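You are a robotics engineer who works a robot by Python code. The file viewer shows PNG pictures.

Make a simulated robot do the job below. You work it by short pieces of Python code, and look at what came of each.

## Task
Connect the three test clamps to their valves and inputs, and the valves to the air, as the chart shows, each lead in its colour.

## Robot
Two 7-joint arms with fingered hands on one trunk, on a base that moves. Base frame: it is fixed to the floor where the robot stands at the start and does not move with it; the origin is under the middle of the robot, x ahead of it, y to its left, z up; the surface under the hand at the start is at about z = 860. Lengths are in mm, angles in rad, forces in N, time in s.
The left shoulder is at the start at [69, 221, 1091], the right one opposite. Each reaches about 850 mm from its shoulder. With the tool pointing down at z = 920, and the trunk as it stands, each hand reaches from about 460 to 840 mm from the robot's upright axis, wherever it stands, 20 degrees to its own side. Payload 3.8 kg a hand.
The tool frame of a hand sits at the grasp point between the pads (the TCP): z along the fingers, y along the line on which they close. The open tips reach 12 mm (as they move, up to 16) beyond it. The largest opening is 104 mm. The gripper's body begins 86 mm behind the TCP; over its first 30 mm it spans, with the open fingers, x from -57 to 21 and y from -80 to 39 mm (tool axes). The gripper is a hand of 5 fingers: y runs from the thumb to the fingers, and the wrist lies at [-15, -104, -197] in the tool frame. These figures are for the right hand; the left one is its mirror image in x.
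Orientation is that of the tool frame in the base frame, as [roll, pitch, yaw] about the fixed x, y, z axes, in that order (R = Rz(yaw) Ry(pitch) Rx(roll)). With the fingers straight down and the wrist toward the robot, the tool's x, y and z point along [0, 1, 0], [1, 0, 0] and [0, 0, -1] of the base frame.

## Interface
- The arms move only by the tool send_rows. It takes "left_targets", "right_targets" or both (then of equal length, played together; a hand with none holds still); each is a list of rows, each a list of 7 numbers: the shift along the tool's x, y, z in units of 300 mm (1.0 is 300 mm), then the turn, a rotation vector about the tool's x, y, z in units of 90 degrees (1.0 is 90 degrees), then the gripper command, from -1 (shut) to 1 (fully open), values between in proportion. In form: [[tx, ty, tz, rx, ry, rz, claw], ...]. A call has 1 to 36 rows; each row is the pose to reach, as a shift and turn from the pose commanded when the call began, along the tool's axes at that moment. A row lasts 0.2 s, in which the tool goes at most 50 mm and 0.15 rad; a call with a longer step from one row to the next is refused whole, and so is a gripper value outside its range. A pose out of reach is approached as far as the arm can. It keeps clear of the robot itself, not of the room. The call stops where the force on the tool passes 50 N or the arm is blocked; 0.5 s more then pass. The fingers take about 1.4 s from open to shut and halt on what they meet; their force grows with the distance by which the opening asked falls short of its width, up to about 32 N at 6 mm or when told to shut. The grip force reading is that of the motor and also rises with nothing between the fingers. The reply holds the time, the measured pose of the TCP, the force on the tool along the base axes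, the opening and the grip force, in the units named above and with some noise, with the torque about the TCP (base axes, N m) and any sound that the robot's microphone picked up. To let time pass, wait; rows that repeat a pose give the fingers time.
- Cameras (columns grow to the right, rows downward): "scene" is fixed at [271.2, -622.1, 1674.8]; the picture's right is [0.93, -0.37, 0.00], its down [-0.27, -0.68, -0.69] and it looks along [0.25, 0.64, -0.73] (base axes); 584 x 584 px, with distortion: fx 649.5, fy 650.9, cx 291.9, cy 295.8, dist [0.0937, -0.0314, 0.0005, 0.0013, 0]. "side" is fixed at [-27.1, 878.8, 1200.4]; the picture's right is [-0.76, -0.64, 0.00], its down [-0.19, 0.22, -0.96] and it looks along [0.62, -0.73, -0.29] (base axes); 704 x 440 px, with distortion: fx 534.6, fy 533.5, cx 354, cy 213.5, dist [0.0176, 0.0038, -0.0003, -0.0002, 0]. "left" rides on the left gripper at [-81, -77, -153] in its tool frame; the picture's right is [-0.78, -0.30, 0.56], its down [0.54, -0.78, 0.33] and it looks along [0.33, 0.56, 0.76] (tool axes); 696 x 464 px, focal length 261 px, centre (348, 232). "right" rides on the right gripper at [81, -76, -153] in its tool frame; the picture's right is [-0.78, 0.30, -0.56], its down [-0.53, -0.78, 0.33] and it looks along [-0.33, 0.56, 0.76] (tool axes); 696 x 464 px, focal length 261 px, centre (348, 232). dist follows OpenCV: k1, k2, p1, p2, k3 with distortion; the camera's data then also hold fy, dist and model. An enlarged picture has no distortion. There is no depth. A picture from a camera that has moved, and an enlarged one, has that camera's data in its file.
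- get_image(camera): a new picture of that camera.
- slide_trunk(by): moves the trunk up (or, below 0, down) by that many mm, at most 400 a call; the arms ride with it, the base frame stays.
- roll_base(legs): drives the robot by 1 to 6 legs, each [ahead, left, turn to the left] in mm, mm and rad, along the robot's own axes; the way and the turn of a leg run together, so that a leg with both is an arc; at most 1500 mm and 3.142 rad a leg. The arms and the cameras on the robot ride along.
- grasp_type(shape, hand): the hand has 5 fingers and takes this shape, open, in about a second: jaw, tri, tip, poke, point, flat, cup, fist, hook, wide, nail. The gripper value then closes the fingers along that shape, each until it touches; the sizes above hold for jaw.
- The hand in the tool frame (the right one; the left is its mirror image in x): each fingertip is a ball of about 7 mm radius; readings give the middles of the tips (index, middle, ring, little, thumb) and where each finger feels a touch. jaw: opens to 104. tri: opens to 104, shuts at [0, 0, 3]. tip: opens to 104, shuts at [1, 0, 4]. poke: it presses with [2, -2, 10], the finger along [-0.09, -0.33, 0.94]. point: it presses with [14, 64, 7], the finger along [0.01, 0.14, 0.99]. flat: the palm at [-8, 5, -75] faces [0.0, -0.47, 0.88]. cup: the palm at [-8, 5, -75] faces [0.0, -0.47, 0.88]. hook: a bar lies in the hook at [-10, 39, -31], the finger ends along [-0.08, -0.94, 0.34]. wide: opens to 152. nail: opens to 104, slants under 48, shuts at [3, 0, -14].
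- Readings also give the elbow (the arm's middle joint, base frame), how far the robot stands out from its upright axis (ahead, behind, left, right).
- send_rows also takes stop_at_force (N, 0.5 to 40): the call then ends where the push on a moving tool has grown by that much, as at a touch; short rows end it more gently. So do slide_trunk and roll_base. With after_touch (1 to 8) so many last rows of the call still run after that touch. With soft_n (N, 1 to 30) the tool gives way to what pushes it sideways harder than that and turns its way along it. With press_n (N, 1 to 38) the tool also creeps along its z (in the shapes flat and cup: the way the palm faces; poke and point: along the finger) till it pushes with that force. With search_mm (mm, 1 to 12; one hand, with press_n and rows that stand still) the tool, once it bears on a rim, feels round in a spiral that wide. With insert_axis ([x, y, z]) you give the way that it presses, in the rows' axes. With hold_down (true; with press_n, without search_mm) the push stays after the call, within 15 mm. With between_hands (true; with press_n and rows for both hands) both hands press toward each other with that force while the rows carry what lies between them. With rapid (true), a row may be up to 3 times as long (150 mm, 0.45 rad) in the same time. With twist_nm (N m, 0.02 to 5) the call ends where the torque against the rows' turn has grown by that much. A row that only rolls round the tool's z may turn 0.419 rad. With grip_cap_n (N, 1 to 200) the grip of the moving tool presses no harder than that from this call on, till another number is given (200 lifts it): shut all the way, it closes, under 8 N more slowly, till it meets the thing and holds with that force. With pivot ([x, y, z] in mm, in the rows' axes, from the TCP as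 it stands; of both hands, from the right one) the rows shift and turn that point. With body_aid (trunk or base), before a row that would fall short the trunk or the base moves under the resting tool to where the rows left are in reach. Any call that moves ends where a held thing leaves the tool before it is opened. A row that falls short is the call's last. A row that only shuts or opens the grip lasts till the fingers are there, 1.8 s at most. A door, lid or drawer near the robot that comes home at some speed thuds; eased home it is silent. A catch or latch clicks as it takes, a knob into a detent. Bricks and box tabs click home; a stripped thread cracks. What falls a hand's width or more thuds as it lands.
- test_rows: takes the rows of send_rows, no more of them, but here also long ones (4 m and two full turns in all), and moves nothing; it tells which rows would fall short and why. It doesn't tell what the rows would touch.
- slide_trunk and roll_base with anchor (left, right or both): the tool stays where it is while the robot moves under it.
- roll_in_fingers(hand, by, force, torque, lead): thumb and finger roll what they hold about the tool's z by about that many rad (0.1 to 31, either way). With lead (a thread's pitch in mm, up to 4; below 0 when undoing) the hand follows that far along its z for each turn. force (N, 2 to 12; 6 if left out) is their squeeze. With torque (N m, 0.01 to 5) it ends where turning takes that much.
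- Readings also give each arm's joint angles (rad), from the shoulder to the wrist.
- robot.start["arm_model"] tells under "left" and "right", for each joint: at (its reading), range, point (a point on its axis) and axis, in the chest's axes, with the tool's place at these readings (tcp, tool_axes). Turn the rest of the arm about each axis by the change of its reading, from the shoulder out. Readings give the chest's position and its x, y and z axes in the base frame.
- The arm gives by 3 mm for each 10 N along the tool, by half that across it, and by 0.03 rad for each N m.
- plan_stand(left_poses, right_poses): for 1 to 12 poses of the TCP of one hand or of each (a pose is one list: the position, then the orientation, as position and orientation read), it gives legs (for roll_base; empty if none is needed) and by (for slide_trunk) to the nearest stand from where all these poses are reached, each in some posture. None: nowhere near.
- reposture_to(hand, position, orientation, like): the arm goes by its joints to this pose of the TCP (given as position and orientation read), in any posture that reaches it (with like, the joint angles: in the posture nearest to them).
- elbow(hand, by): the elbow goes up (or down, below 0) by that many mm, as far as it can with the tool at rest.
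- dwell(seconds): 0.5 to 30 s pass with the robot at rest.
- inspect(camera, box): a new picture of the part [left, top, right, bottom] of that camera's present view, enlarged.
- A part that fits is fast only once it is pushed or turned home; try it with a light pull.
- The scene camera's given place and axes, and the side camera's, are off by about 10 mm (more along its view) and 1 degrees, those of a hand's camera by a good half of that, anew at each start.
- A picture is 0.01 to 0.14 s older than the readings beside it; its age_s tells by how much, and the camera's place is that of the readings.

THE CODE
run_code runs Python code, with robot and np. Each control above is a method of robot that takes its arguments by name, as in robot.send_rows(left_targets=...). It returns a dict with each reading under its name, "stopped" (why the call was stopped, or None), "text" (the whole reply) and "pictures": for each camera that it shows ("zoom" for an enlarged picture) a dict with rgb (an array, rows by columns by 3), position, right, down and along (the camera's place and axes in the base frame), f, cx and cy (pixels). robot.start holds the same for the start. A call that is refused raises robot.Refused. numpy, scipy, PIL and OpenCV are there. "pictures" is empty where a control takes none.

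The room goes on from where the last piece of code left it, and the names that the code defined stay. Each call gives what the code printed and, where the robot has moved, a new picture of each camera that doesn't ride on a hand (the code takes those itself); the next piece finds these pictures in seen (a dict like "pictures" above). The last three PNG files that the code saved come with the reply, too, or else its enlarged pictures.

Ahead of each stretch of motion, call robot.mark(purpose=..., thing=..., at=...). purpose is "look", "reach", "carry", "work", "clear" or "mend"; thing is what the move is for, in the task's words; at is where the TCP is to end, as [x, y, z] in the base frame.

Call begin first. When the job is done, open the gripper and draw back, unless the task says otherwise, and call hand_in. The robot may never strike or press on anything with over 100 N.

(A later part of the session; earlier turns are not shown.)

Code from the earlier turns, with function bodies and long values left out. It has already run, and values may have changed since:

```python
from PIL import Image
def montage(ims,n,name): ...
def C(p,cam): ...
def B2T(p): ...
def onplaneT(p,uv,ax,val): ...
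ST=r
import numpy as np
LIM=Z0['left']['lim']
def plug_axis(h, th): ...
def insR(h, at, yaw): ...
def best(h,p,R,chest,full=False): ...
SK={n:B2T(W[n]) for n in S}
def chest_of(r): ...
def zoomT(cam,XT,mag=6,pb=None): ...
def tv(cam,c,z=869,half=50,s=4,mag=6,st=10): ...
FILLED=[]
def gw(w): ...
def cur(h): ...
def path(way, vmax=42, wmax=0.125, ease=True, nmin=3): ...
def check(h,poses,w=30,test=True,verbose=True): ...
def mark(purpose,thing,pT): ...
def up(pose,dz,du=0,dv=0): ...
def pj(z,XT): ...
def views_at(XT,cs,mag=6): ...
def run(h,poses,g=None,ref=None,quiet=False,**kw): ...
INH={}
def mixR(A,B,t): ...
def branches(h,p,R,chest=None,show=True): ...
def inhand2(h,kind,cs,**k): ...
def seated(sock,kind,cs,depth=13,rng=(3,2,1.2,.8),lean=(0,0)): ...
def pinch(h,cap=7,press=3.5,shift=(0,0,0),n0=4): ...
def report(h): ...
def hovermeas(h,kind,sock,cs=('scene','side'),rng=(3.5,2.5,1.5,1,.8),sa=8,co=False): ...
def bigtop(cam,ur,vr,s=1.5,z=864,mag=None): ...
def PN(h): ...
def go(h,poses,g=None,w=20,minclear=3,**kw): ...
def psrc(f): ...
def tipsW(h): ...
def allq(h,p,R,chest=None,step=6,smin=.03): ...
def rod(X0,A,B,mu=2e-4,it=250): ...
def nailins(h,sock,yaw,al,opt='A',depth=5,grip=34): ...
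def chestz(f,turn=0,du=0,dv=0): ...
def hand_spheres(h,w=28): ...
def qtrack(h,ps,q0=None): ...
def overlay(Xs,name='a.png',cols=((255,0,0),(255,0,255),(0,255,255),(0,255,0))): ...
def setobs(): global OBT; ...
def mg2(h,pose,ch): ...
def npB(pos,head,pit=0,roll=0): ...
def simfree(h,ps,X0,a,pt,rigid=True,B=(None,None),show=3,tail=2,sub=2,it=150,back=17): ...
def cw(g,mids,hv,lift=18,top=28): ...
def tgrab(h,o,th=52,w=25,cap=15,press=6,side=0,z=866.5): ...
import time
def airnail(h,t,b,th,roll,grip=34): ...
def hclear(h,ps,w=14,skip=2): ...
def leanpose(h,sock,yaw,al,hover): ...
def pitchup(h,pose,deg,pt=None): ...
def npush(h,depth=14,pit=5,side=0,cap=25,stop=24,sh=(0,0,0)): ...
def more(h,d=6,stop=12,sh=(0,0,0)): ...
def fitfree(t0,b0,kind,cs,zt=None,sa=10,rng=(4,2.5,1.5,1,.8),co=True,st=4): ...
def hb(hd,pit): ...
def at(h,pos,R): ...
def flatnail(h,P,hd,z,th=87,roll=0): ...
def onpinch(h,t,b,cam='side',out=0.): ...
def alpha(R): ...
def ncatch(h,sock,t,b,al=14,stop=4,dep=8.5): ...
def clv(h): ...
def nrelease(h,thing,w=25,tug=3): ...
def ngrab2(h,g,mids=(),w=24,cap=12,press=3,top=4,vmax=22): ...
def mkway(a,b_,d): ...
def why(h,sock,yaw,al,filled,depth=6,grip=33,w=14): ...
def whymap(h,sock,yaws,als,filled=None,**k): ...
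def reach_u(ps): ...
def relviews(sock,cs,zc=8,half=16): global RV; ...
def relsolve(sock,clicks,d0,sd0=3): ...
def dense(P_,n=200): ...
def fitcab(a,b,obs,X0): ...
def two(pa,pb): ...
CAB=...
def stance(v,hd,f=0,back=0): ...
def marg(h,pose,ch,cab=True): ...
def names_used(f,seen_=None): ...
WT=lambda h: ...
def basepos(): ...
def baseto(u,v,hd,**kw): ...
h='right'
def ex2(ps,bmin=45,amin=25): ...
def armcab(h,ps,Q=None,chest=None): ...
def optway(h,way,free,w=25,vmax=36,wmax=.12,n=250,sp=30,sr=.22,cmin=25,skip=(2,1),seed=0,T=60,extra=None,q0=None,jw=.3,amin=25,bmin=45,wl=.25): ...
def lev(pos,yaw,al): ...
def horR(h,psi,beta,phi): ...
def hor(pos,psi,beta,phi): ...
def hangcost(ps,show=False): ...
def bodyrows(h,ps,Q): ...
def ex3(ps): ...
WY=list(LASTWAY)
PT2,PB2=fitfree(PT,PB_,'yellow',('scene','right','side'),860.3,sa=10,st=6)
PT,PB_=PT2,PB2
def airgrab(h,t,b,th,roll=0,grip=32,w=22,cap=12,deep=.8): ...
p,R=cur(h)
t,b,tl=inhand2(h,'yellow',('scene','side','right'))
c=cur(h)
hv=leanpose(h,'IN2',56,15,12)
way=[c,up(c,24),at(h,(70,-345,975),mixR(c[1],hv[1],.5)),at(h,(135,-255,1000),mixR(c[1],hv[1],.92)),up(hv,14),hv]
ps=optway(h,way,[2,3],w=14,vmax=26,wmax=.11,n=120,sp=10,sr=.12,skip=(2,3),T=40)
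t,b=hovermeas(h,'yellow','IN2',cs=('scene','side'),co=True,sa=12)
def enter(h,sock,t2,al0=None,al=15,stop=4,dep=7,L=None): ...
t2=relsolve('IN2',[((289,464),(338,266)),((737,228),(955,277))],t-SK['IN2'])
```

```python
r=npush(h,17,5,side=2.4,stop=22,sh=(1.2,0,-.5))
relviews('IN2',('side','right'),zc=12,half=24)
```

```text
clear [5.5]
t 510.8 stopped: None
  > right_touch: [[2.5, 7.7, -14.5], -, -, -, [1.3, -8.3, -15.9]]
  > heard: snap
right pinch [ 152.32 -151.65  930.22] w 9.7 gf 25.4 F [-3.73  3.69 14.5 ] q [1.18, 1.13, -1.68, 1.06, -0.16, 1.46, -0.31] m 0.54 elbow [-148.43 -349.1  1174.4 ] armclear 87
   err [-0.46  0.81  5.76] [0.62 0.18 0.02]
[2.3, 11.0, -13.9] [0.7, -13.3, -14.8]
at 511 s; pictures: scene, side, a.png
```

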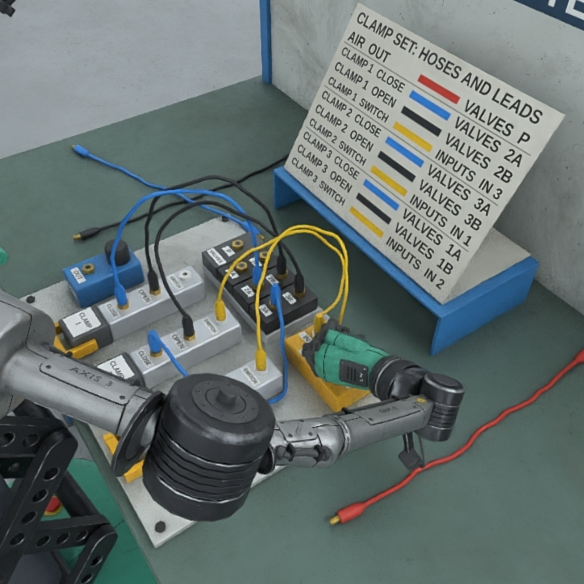

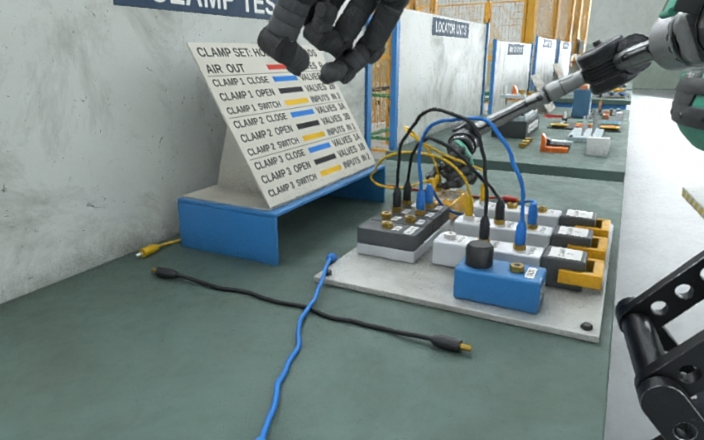

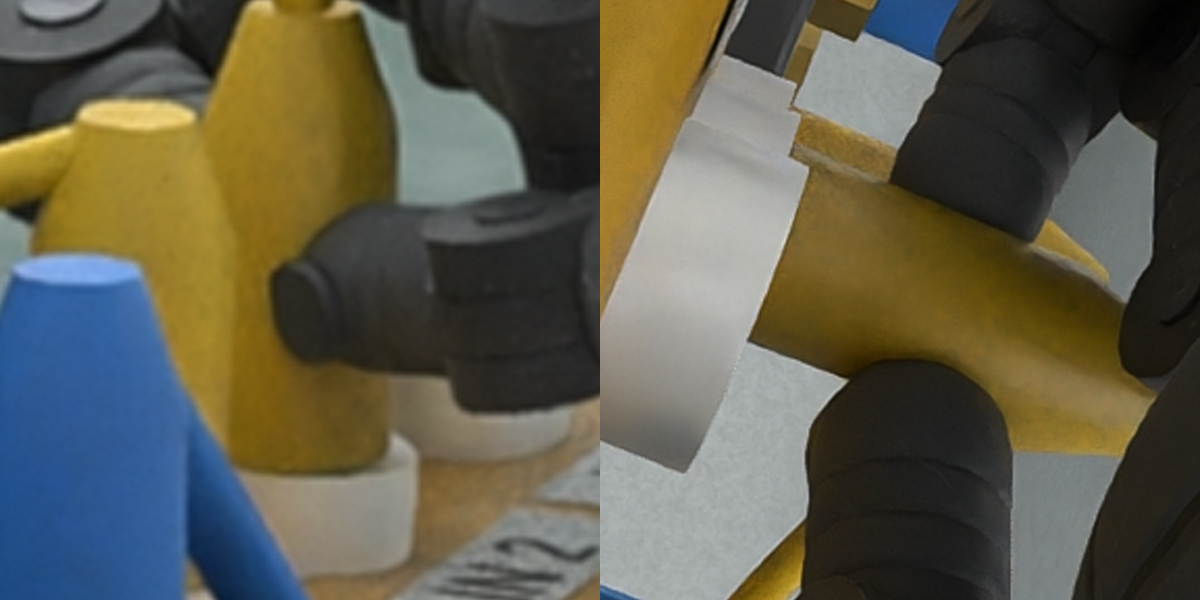

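```python
h='right'
r=nrelease(h,'yellow lead in input IN 2',w=22,tug=2.5); FILLED.append('IN2')
print(r['text'][:600])
c=cur(h);print(c[0],c[1].round(2), B2T(c[0]))
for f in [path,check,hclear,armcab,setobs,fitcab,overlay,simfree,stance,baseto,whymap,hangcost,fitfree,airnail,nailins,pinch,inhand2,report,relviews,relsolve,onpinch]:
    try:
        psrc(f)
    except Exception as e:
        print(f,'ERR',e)
```

```text
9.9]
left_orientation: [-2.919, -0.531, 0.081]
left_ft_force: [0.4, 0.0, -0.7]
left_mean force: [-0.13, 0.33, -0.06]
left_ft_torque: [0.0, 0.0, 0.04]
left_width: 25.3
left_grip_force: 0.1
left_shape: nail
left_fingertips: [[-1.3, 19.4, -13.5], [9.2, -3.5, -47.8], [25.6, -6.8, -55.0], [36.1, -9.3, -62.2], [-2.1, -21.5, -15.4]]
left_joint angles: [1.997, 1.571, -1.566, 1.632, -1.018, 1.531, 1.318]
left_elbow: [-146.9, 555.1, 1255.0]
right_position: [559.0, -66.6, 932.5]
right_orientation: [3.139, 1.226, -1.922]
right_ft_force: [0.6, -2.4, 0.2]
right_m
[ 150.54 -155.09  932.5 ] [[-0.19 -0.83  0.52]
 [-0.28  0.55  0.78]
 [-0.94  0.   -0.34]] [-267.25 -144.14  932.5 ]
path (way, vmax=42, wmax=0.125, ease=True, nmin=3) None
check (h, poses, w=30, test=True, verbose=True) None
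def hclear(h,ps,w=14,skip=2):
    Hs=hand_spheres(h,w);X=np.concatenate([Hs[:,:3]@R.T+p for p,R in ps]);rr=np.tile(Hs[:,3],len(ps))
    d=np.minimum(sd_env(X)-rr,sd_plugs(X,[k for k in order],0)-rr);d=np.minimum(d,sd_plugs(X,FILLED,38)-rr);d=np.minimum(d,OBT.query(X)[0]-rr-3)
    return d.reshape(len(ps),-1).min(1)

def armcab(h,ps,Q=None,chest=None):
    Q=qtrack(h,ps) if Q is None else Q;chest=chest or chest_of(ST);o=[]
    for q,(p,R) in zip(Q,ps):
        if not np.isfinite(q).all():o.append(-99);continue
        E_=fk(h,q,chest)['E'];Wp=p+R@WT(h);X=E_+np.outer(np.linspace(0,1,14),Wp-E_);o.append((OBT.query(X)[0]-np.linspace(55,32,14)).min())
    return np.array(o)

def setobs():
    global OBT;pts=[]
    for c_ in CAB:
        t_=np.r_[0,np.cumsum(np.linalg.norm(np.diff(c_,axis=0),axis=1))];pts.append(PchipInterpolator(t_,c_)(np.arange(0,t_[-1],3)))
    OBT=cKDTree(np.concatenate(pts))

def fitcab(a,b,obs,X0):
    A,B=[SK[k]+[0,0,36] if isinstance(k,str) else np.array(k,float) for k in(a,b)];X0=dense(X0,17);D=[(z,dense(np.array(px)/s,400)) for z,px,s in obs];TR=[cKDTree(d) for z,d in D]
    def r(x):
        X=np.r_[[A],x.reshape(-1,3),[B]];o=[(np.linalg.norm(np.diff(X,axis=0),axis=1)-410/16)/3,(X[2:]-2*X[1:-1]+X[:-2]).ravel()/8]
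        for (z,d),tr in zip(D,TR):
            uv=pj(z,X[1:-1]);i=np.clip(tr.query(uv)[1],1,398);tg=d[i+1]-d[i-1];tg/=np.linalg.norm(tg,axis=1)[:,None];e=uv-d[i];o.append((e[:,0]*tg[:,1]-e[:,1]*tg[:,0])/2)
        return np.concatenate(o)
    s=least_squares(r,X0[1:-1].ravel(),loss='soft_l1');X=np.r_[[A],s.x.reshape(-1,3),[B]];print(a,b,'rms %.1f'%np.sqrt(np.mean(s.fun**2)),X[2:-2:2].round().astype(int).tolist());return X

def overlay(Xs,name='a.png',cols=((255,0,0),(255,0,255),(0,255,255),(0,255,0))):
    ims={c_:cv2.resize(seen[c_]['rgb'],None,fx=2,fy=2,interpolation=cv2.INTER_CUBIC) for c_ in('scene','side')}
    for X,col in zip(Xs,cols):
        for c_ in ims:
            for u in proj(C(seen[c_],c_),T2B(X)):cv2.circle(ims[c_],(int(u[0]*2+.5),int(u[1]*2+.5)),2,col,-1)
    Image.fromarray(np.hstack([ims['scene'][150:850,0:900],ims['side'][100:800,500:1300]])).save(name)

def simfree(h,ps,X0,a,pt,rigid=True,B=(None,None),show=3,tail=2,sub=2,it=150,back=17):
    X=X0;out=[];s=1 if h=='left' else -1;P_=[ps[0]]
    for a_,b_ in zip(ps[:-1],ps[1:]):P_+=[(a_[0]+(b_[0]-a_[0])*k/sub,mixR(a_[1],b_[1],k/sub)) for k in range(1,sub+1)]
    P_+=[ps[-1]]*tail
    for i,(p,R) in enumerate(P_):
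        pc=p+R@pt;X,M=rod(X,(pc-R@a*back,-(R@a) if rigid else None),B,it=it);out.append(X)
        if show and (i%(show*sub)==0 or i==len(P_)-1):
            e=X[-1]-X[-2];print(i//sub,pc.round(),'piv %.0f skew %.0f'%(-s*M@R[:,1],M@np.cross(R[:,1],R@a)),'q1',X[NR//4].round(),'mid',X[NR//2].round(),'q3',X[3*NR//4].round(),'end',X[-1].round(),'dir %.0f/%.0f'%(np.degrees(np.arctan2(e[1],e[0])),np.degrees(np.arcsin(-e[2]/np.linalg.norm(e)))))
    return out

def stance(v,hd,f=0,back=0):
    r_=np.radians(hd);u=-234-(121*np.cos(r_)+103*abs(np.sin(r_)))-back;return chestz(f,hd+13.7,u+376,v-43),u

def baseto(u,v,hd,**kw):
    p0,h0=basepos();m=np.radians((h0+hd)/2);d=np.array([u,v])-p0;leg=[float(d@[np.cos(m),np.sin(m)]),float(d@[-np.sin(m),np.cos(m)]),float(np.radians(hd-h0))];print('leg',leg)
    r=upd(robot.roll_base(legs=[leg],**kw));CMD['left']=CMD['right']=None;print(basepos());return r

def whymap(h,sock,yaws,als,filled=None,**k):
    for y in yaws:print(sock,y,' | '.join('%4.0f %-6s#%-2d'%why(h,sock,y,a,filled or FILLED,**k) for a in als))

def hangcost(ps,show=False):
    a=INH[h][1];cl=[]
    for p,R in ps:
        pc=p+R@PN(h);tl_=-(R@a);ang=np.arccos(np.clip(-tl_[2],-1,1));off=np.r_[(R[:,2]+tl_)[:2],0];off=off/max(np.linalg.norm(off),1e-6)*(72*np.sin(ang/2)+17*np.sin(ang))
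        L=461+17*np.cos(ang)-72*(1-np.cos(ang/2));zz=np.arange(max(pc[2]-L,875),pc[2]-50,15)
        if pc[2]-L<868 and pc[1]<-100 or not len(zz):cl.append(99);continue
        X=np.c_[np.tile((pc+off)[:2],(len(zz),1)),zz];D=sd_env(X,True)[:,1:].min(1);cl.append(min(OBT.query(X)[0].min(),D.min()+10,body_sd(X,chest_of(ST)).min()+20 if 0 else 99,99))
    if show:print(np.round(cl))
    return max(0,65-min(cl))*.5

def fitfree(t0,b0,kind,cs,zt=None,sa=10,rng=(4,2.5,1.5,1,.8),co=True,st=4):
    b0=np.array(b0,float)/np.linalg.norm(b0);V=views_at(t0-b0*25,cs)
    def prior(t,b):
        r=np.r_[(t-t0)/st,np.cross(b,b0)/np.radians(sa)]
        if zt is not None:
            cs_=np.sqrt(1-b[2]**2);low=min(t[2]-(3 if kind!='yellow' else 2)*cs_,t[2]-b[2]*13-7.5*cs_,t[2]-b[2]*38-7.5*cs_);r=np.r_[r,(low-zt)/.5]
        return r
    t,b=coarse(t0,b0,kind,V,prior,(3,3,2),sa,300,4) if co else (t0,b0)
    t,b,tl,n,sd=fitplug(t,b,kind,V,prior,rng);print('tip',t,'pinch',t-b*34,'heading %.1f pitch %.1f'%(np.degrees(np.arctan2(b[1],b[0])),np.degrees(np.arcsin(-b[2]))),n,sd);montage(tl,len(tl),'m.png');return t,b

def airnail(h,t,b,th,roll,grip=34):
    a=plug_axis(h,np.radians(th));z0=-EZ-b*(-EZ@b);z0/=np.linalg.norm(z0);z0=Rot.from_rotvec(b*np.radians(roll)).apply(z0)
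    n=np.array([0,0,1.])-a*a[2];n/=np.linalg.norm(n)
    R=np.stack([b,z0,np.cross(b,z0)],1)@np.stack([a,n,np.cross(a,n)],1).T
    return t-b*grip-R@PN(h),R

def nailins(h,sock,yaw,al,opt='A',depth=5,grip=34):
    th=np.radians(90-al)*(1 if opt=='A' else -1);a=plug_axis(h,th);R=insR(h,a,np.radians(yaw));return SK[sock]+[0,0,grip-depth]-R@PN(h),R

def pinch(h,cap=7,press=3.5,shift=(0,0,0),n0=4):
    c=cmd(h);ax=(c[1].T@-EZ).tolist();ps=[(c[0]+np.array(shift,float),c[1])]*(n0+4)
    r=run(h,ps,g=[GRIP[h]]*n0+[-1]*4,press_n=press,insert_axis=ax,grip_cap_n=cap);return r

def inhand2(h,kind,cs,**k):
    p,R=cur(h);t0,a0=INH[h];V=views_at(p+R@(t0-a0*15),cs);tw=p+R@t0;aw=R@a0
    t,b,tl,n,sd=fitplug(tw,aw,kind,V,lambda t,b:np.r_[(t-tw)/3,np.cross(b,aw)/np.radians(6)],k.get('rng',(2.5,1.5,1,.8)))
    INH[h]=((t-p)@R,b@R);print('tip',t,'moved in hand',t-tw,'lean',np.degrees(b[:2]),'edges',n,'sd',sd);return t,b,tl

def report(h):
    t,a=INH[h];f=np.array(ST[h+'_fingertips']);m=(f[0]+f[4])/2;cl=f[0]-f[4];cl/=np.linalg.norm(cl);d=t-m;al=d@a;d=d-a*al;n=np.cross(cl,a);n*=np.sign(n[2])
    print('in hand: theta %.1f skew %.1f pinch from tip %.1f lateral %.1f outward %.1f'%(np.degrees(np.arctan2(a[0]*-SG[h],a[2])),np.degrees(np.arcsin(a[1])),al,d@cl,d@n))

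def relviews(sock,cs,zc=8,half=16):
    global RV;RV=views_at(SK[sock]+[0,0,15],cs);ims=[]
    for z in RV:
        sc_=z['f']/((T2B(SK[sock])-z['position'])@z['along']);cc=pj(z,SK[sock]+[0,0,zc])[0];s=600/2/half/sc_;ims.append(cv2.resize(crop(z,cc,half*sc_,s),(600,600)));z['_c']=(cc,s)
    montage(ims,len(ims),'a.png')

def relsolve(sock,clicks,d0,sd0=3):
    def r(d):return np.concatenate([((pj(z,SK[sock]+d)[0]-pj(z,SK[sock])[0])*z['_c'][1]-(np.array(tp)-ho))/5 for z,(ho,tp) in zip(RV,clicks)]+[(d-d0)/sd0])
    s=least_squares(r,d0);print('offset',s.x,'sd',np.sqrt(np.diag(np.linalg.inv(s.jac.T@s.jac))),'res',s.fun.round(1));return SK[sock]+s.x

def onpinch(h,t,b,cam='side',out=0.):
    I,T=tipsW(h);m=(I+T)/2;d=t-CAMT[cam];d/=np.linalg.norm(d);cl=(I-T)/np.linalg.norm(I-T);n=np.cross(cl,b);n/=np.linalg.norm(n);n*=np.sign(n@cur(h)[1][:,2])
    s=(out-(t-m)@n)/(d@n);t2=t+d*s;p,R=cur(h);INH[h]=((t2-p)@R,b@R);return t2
at 513 s; pictures: scene, side
```

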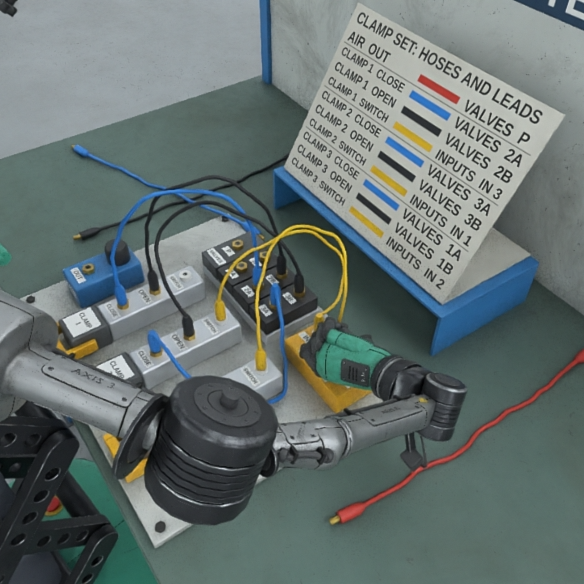

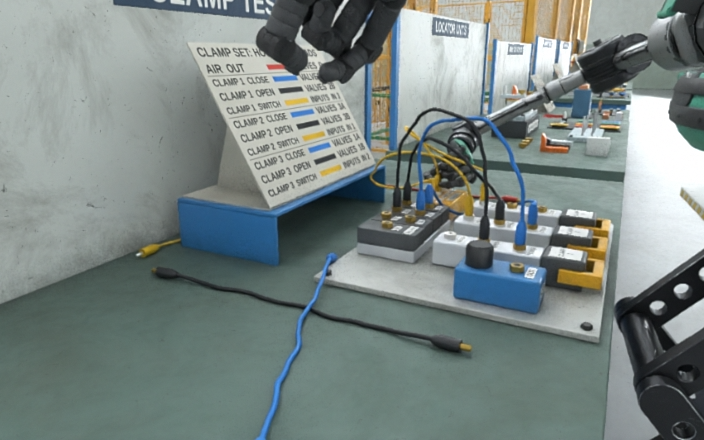

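```python
h='right';c=cur(h)
b1=(c[0]-c[1][:,2]*36+[0,0,6],c[1])
print(c[0],alpha(c[1]))
print(qtrack(h,[c])[0].round(2), ST['right_joint angles'])
print([ (k,v) for k,v in enumerate([ (p.round(),) for p,R in WY]) ])
print(WY[0][1].round(2))
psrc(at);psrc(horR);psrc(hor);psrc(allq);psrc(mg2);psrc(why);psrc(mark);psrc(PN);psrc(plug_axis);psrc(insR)
```

```text
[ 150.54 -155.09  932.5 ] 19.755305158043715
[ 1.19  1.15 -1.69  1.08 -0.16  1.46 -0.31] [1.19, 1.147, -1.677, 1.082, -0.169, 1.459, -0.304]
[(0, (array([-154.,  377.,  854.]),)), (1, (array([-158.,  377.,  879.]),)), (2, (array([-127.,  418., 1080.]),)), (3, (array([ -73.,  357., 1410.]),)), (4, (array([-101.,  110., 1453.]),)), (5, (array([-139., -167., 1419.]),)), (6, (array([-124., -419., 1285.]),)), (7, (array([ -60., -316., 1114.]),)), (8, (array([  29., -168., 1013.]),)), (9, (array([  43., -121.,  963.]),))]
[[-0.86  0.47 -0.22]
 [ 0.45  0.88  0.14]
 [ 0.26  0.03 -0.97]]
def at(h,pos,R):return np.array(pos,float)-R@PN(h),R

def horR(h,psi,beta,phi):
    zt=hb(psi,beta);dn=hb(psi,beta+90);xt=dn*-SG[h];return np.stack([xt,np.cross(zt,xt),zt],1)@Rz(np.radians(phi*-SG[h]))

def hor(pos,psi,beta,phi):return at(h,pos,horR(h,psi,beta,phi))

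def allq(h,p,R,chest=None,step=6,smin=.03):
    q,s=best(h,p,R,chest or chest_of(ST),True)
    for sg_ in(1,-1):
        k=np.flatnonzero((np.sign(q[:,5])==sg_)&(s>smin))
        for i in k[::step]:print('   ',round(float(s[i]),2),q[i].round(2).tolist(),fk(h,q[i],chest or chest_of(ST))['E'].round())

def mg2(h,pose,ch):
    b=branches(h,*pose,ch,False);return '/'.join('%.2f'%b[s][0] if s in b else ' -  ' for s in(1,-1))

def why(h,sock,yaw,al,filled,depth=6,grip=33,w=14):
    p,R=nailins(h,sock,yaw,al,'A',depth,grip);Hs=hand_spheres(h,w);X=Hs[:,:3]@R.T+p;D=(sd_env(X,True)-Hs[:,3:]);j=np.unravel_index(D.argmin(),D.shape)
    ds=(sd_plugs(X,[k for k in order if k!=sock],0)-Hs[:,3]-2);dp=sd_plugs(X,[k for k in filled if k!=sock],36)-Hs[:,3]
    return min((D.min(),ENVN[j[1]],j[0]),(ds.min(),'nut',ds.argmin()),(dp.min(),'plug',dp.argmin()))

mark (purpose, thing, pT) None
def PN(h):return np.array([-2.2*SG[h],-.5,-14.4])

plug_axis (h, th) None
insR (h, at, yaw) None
at 513 s; pictures: none, as the robot has not moved
```

```python
h='right';c=cur(h)
b1=(c[0]-c[1][:,2]*36+[0,0,6],c[1])
b2=(c[0]-c[1][:,2]*75+[-5,-5,60],pitchup(h,c,8)[1])
b3=(np.array([75,-265,1075.]),pitchup(h,c,14)[1])
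ps=path([c,b1,b2,b3],vmax=36)
print(hclear(h,ps,22).round(),np.round(np.minimum(qtrack(h,ps)-LIM[:,0],LIM[:,1]-qtrack(h,ps)).min(1),2))
mark('clear','yellow lead in input IN 2',b3[0])
r=go(h,ps,gw(22),w=22,minclear=-5,ref=c)
```

```text
[  0.  20.  47.  76. 108. 137. 157. 164.] [0.54 0.51 0.51 0.48 0.43 0.38 0.33 0.34]
8 rows; min: hand 20@0, plugs -1@0, arm 91@0, other 484@0, body 295@0, joint% 33@6 inputs  jump 1.43 qend [0.01, 1.65, -0.17, 1.39, -0.38, 1.67, 0.11]
t 514.9 stopped: None
right pinch [  76.71 -262.68 1071.99] w 21.9 gf 0.1 F [ 0.8  -0.09  0.6 ] q [1.43, 1.59, -1.51, 1.4, -0.46, 1.68, 0.17] m 0.32 elbow [-251.07 -407.72 1240.8 ] armclear 271
   err [-0.07 -0.3  -0.9 ] [-0.09 -0.28 -0.32]
at 515 s; pictures: scene, side
```

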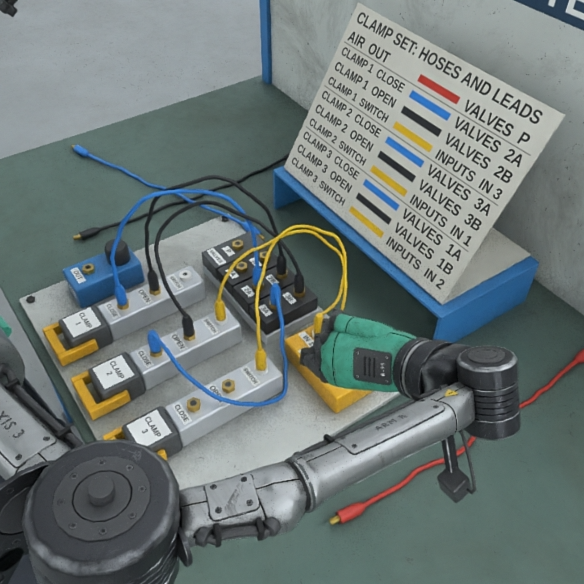

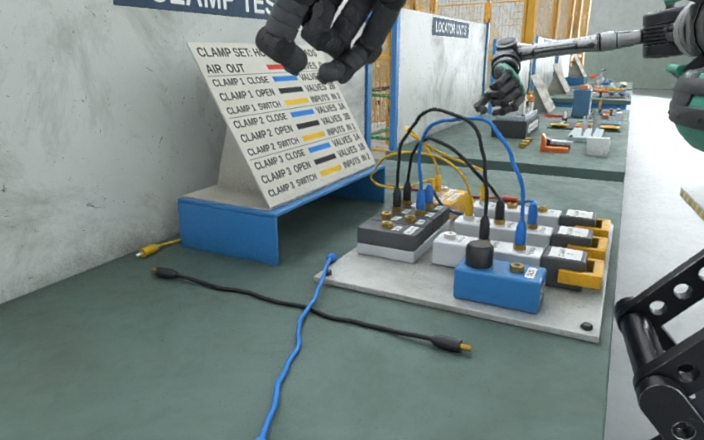

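```python
t,b,tl=seated('IN2','yellow',('scene','side','right'))
montage(tl,len(tl),'m.png')
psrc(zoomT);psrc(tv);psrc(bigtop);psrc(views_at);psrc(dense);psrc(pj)
z1=zoomT('scene',(60,0,980),190) if 0 else None
r1=robot.inspect(camera='scene',box=[90,160,370,440]);r2=robot.inspect(camera='side',box=[350,90,550,290])
Image.fromarray(r1['pictures']['zoom']['rgb']).save('a.png');Image.fromarray(r2['pictures']['zoom']['rgb']).save('b.png')
print(r1['pictures']['zoom']['rgb'].shape,r2['pictures']['zoom']['rgb'].shape)
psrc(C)
```

```text
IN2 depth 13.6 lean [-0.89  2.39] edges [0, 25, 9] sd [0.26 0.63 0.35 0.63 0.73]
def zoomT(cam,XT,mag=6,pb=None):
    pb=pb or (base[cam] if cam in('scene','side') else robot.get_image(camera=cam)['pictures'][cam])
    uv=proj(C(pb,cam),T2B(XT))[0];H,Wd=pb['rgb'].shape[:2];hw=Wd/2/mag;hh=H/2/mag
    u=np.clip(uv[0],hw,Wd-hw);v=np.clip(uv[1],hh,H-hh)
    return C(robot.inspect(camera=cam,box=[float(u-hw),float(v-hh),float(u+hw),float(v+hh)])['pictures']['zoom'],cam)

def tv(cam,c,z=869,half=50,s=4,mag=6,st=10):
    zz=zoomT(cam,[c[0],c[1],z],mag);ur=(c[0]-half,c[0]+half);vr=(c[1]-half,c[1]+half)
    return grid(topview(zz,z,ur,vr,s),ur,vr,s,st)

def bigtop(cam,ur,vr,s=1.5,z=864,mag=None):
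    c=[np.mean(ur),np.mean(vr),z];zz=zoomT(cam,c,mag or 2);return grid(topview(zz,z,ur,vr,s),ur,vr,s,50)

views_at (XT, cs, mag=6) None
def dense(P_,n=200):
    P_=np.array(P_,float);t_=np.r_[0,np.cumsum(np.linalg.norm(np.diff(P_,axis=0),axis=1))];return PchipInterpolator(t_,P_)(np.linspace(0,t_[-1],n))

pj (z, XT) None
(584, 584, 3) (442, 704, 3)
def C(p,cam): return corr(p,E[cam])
at 515 s; pictures: m.png, a.png, b.png
```

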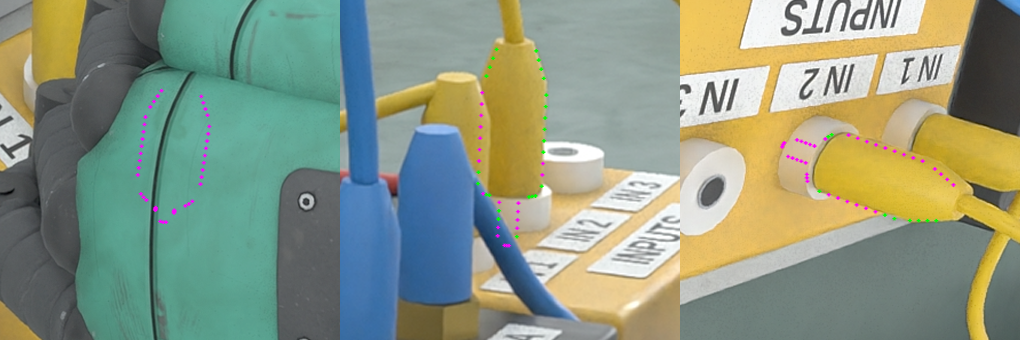

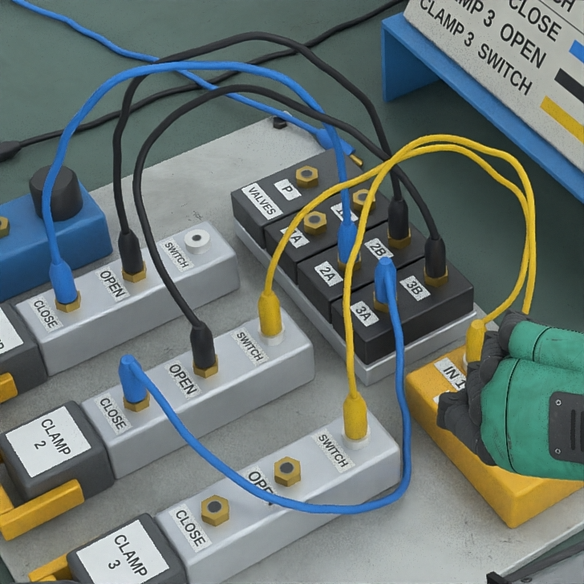

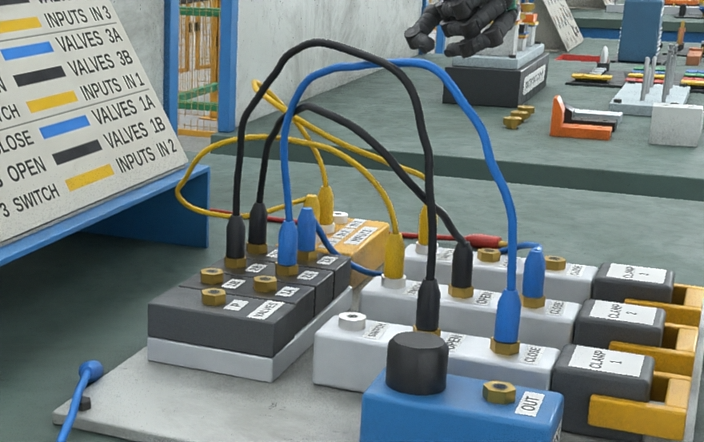

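```python
za=C(r1['pictures']['zoom'],'scene');zb=C(r2['pictures']['zoom'],'side')
X=fitcab('C3S','IN2',[(za,[(355,395),(349,330),(352,260),(368,195),(400,152),(440,140),(490,150),(522,180),(531,250),(527,315),(515,350)],1),(zb,[(424,205),(412,178),(360,150),(310,122),(262,85),(255,83),(280,108),(310,140),(324,185)],1)],np.array([SK['C3S']+[0,0,36],(60,-120,1030),(150,-90,1080),(170,-130,1030),SK['IN2']+[0,0,36]]))
CAB.append(X);setobs();overlay([X])
print(CAB[0].round().astype(int).tolist())
print({k:SK[k].round(1).tolist() for k in SK})
Image.fromarray(np.hstack([bigtop('side',(-200,520),(150,680),1.2,866,1.3)])).save('b.png')
```

```text
C3S IN2 rms 0.4 [[52, -100, 991], [80, -63, 1013], [115, -36, 1037], [156, -46, 1061], [186, -86, 1060], [180, -127, 1035], [158, -157, 1001]]
[[-77, 97, 957], [-76, 100, 982], [-73, 100, 1008], [-64, 100, 1033], [-52, 99, 1056], [-39, 94, 1078], [-23, 86, 1097], [1, 81, 1105], [26, 73, 1104], [50, 64, 1100], [74, 53, 1094], [94, 42, 1083], [109, 31, 1064], [118, 23, 1041], [120, 16, 1015], [119, 11, 989], [117, 7, 962]]
{'OUT': [-91.7, 196.7, 924.6], 'C1C': [-77.3, 96.7, 920.5], 'C1O': [-22.3, 96.9, 920.5], 'C1S': [32.5, 97.2, 920.6], 'C2C': [-77.0, -18.2, 920.5], 'C2O': [-22.1, -17.9, 920.5], 'C2S': [33.0, -17.8, 920.5], 'C3C': [-76.6, -133.0, 920.5], 'C3O': [-21.7, -132.5, 920.5], 'C3S': [33.3, -132.8, 920.6], 'P': [139.5, 107.5, 926.5], '1A': [116.7, 57.4, 926.5], '1B': [162.7, 57.8, 926.5], '2A': [116.8, 7.5, 926.5], '2B': [162.8, 7.6, 926.5], '3A': [116.8, -42.5, 926.4], '3B': [163.0, -42.3, 926.5], 'IN1': [141.2, -125.4, 918.6], 'IN2': [141.3, -167.3, 918.6], 'IN3': [141.4, -209.3, 918.6]}
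at 515 s; pictures: a.png, b.png
```

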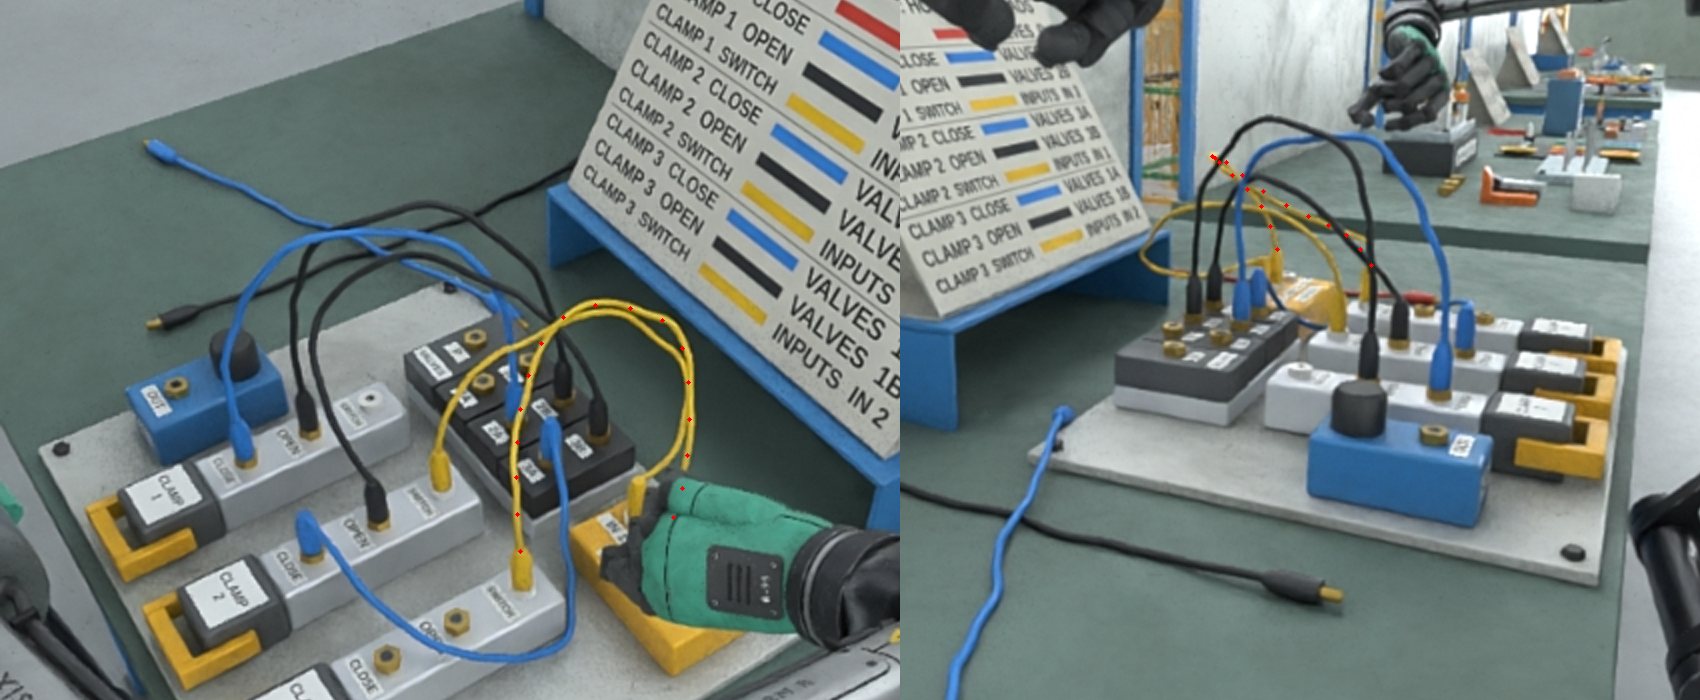

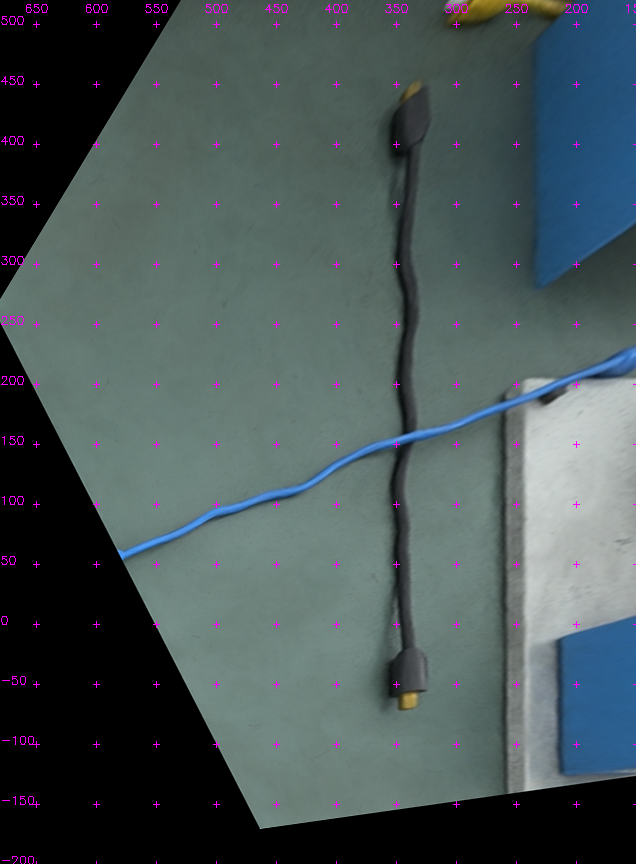

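```python
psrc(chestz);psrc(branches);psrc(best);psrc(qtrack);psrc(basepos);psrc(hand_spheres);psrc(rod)
print(basepos(),chest_of(ST))
def pickscore(h,P,hd,th,roll,ch,w=23):
    g=flatnail(h,np.array(P,float),hd,868.3,th,roll);q,s=best(h,*g,ch,True)
    o=[]
    for i in np.flatnonzero(s>.03)[::3]:
        ac=armcab(h,[g],q[i:i+1],ch)[0];o.append((min(s[i]*150,ac-10),s[i],ac,q[i]))
    if not o:return None
    return max(o,key=lambda x:x[0])+(hclear(h,[up(g,8)],w)[0],)
ch0=chest_of(ST)
for d in(105,115,125,135):
    for L in (375,):
        P=SK['1B'][:2]+L*hb(d,0)[:2]
        for hd in(d-15,d,d+15):
            o=[pickscore('right',P,hd,th,ro,ch0) for th in(68,80) for ro in(-1.5,)]
            print(d,P.round(),hd,[None if x is None else (round(x[1],2),round(x[2]),round(x[4])) for x in o])
```

```text
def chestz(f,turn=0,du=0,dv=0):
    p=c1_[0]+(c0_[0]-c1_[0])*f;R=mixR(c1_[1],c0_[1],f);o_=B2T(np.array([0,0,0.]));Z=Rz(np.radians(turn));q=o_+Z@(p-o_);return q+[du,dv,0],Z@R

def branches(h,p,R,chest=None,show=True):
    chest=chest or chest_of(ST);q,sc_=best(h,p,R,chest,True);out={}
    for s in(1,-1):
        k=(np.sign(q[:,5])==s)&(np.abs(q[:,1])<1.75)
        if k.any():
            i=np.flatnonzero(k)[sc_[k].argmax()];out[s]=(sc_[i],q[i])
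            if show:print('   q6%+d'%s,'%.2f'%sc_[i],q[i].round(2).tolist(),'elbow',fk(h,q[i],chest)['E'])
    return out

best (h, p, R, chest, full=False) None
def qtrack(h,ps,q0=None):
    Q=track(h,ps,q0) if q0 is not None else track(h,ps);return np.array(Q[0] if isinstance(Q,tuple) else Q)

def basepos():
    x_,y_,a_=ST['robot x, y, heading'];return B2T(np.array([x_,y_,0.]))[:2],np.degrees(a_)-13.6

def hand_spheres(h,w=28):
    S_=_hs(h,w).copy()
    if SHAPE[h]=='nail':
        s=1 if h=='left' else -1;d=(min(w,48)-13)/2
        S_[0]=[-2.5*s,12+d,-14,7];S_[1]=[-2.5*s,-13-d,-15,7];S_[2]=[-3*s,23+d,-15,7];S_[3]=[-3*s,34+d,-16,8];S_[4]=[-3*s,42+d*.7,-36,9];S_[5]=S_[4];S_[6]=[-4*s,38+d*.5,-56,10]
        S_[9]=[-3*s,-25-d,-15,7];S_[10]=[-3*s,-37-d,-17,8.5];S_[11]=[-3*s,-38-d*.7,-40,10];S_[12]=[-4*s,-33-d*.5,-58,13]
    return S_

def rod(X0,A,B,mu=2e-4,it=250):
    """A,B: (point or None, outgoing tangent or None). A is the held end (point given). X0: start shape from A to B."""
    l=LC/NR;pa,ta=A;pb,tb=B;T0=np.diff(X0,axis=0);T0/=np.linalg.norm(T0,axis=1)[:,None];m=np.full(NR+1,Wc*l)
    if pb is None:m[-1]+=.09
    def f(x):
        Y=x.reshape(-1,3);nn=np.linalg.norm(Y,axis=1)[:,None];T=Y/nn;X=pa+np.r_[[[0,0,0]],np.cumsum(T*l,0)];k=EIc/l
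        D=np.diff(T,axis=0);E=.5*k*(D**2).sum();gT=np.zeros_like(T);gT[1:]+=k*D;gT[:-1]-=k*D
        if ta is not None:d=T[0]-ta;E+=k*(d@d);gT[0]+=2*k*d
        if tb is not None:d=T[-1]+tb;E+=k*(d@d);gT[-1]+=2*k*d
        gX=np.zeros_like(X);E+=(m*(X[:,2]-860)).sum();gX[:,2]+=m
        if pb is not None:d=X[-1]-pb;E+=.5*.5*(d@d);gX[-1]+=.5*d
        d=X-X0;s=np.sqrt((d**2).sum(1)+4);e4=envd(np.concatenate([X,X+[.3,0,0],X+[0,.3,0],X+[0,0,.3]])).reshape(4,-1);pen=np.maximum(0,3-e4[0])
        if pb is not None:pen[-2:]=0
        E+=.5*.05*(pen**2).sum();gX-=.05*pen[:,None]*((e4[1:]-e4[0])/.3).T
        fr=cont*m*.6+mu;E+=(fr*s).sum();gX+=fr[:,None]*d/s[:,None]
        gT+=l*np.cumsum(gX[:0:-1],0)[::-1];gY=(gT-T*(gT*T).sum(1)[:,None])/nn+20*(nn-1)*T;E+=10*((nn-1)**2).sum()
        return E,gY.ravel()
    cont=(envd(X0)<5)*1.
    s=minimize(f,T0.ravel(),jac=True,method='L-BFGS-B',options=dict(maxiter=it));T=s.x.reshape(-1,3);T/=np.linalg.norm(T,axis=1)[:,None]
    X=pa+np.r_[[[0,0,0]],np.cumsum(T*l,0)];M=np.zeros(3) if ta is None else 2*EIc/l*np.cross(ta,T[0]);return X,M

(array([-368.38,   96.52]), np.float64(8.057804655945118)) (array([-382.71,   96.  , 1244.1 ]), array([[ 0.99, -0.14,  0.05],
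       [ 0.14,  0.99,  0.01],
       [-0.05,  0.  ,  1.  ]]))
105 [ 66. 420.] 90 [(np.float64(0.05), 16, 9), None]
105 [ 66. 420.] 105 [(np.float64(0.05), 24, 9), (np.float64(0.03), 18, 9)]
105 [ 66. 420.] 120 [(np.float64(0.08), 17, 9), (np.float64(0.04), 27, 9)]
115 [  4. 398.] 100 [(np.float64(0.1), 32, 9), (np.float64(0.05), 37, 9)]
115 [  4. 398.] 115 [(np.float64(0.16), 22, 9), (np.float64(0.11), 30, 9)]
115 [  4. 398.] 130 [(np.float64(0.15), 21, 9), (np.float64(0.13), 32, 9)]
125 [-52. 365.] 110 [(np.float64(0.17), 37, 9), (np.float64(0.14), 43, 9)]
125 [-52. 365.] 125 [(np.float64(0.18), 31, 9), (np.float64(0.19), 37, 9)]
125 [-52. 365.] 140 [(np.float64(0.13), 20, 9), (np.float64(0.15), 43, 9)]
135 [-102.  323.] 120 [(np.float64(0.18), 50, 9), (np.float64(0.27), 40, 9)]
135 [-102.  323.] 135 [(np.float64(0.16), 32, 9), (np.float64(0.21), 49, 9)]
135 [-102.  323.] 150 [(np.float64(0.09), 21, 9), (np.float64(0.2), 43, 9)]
at 515 s; pictures: none, as the robot has not moved
```

```python
h='left'
PT,PB_=fitfree(np.array([-68,342,867.8]),hb(180,0),'black',('scene','side'),860.3)
import shutil;shutil.copy('m.png','a.png')
print(onplaneT(za,np.array([[357,161],[322,136]]),867.8) if 1 else 0)
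Image.fromarray(np.hstack([tv('scene',(225,150)),tv('side',(225,150))])).save('b.png')
```

```text
tip [-71.89 345.15 868.4 ] pinch [-37.9  344.19 868.97] heading 178.4 pitch 1.0 [29, 26] [0.16 0.14 0.1  0.27 0.22]
Traceback (most recent call last):
  File "code325", line 5, in <module>
    print(onplaneT(za,np.array([[357,161],[322,136]]),867.8) if 1 else 0)
          ~~~~~~~~^^^^^^^^^^^^^^^^^^^^^^^^^^^^^^^^^^^^^^^^^^
TypeError: onplaneT() missing 1 required positional argument: 'val'
at 515 s; pictures: m.png, a.png
```

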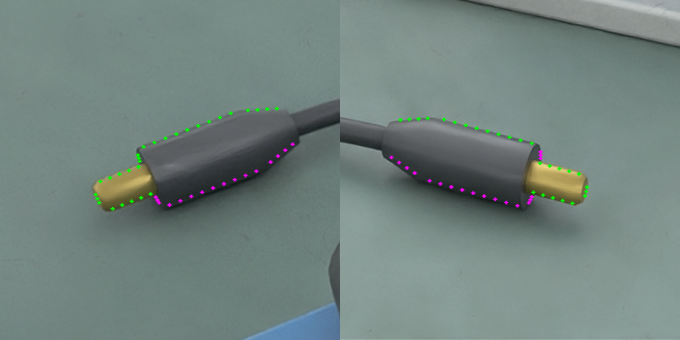

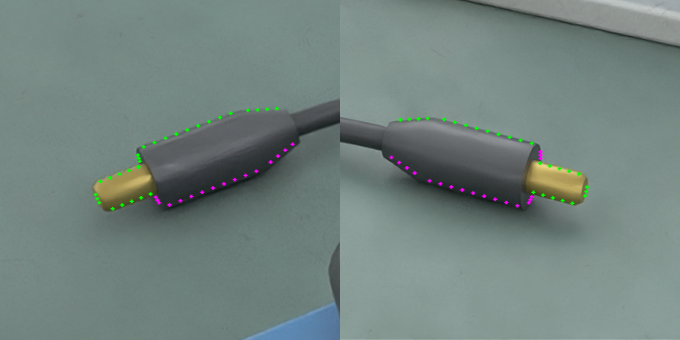

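```python
h='left'
whymap(h,'1B',range(-110,-10,15),(12,18,25))
for yw in(-100,-85,-70,-55,-40,-25):
    g=nailins(h,'1B',yw,15);print(yw,mg2(h,g,ch0),hclear(h,[g]).round())
    branches(h,*g)
for th in(66,75):
    g=flatnail(h,PT-PB_*32,178.4,868.3,th,-1.5);print(th,hclear(h,[up(g,8)],23));branches(h,*g)
print(ST['left_joint angles'],LIM.round(2).tolist())
```

```text
1B -110  -39 chart #47 |  -28 chart #47 |  -21 stand #48
1B -95   -5 chart #47 |    4 chart #47 |    5 stand #48
1B -80   17 panel #48 |   18 nut   #3  |   19 nut   #3 
1B -65   13 panel #48 |   21 nut   #3  |   21 nut   #3 
1B -50   13 panel #48 |   19 plug  #3  |   19 plug  #3 
1B -35   11 plug  #4  |   11 plug  #4  |   11 plug  #4 
1B -20    4 plug  #4  |    5 plug  #4  |    5 plug  #4 
-100  -  / -   [-12.]
-85  -  / -   [22.]
-70 0.33/0.17 [23.]
   q6+1 0.33 [1.15, -0.06, -1.07, 0.37, -0.87, 1.57, -0.11] elbow [-105.77  312.5  1122.76]
   q6-1 0.17 [1.39, -0.1, -2.36, 0.37, -2.69, -1.52, 2.82] elbow [ -94.04  309.28 1153.98]
-55 0.70/0.26 [20.]
   q6+1 0.70 [1.2, 0.3, -1.55, 1.01, -0.34, 0.98, -0.07] elbow [-121.38  413.69 1124.92]
   q6-1 0.26 [1.57, 0.16, -2.31, 1.01, -2.57, -1.02, 2.67] elbow [ -89.76  385.61 1206.95]
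-40 0.72/0.38 [15.]
   q6+1 0.72 [1.22, 0.44, -1.65, 1.32, -0.17, 0.54, -0.12] elbow [-135.41  451.59 1132.04]
   q6-1 0.38 [1.55, 0.34, -2.15, 1.32, -2.49, -0.61, 2.52] elbow [-104.77  431.31 1203.46]
-25 0.45/0.45 [6.]
   q6+1 0.45 [0.63, 0.34, -0.91, 1.53, -1.54, 0.5, 0.75] elbow [-215.36  418.83 1015.54]
   q6-1 0.45 [0.63, 0.34, -0.91, 1.53, 1.6, -0.5, -2.39] elbow [-215.36  418.83 1015.54]
66 [8.3]
   q6+1 0.75 [1.32, 0.93, -1.77, 1.52, -0.97, 1.26, 1.9] elbow [-217.03  560.06 1177.67]
   q6-1 0.71 [1.24, 0.93, -1.66, 1.52, 2.11, -1.3, -1.22] elbow [-223.02  560.4  1165.77]
75 [8.23]
   q6+1 0.85 [1.24, 1.03, -1.66, 1.66, -1.09, 1.16, 1.89] elbow [-244.38  574.98 1174.28]
   q6-1 0.81 [1.24, 1.03, -1.66, 1.66, 2.05, -1.16, -1.25] elbow [-244.38  574.98 1174.28]
[1.997, 1.571, -1.566, 1.632, -1.018, 1.531, 1.318] [[-1.15, 2.97], [-0.4, 2.57], [-2.57, 2.57], [0.03, 2.51], [-2.86, 2.86], [-2.01, 2.01], [-3.0, 3.0]]
at 515 s; pictures: none, as the robot has not moved
```

```python
h='left';TH=70
g=flatnail(h,PT-PB_*32,178.4,868.3,TH,-1.5);c=cur(h)
pre=up(g,38);mid=((c[0]+pre[0])/2+[0,0,0],mixR(c[1],pre[1],.6))
ps=optway(h,[c,mid,up(g,75),pre],[1],w=23,n=60,T=20)
mark('reach','black lead for clamp 3 OPEN and valve 1B',g[0])
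r=go(h,ps,gw(23),w=23,ref=c);time.sleep(.4)
PT,PB_=fitfree(PT,PB_,'black',('scene','side','left'),860.3,co=False)
```

```text
opt: 60 tries J 3.5 rows 14 jm 0.31 clear 46 jump 0.10 armcab 319 body 236 qend [0.65, 0.86, -0.75, 1.66, -1.44, 1.63, 2.09] [[0.0, 0.0, 0.0, 0.0, 0.0, 0.0]] (True, 'every row is in reach')
14 rows; min: hand 39@13, plugs 184@11, arm 155@13, other 471@13, body 236@13, joint% 31@6 table  jump 1.53 qend [0.65, 0.86, -0.75, 1.66, -1.44, 1.63, 2.09]
t 518.2 stopped: None
left pinch [-44.7  344.11 891.94] w 23.4 gf 0.2 F [ 0.56 -0.65  0.  ] q [1.5, 1.0, -1.87, 1.66, -0.93, 1.22, 1.92] m 0.69 elbow [-227.64  572.   1213.2 ] armclear 158
   err [-0.62 -0.23  3.49] [ 0.15  0.34 -0.12]
tip [-71.97 345.16 868.31] pinch [-37.99 344.34 869.1 ] heading 178.6 pitch 1.3 [22, 27, 29] [0.16 0.17 0.11 0.18 0.29]
at 518 s; pictures: scene, side, m.png
```

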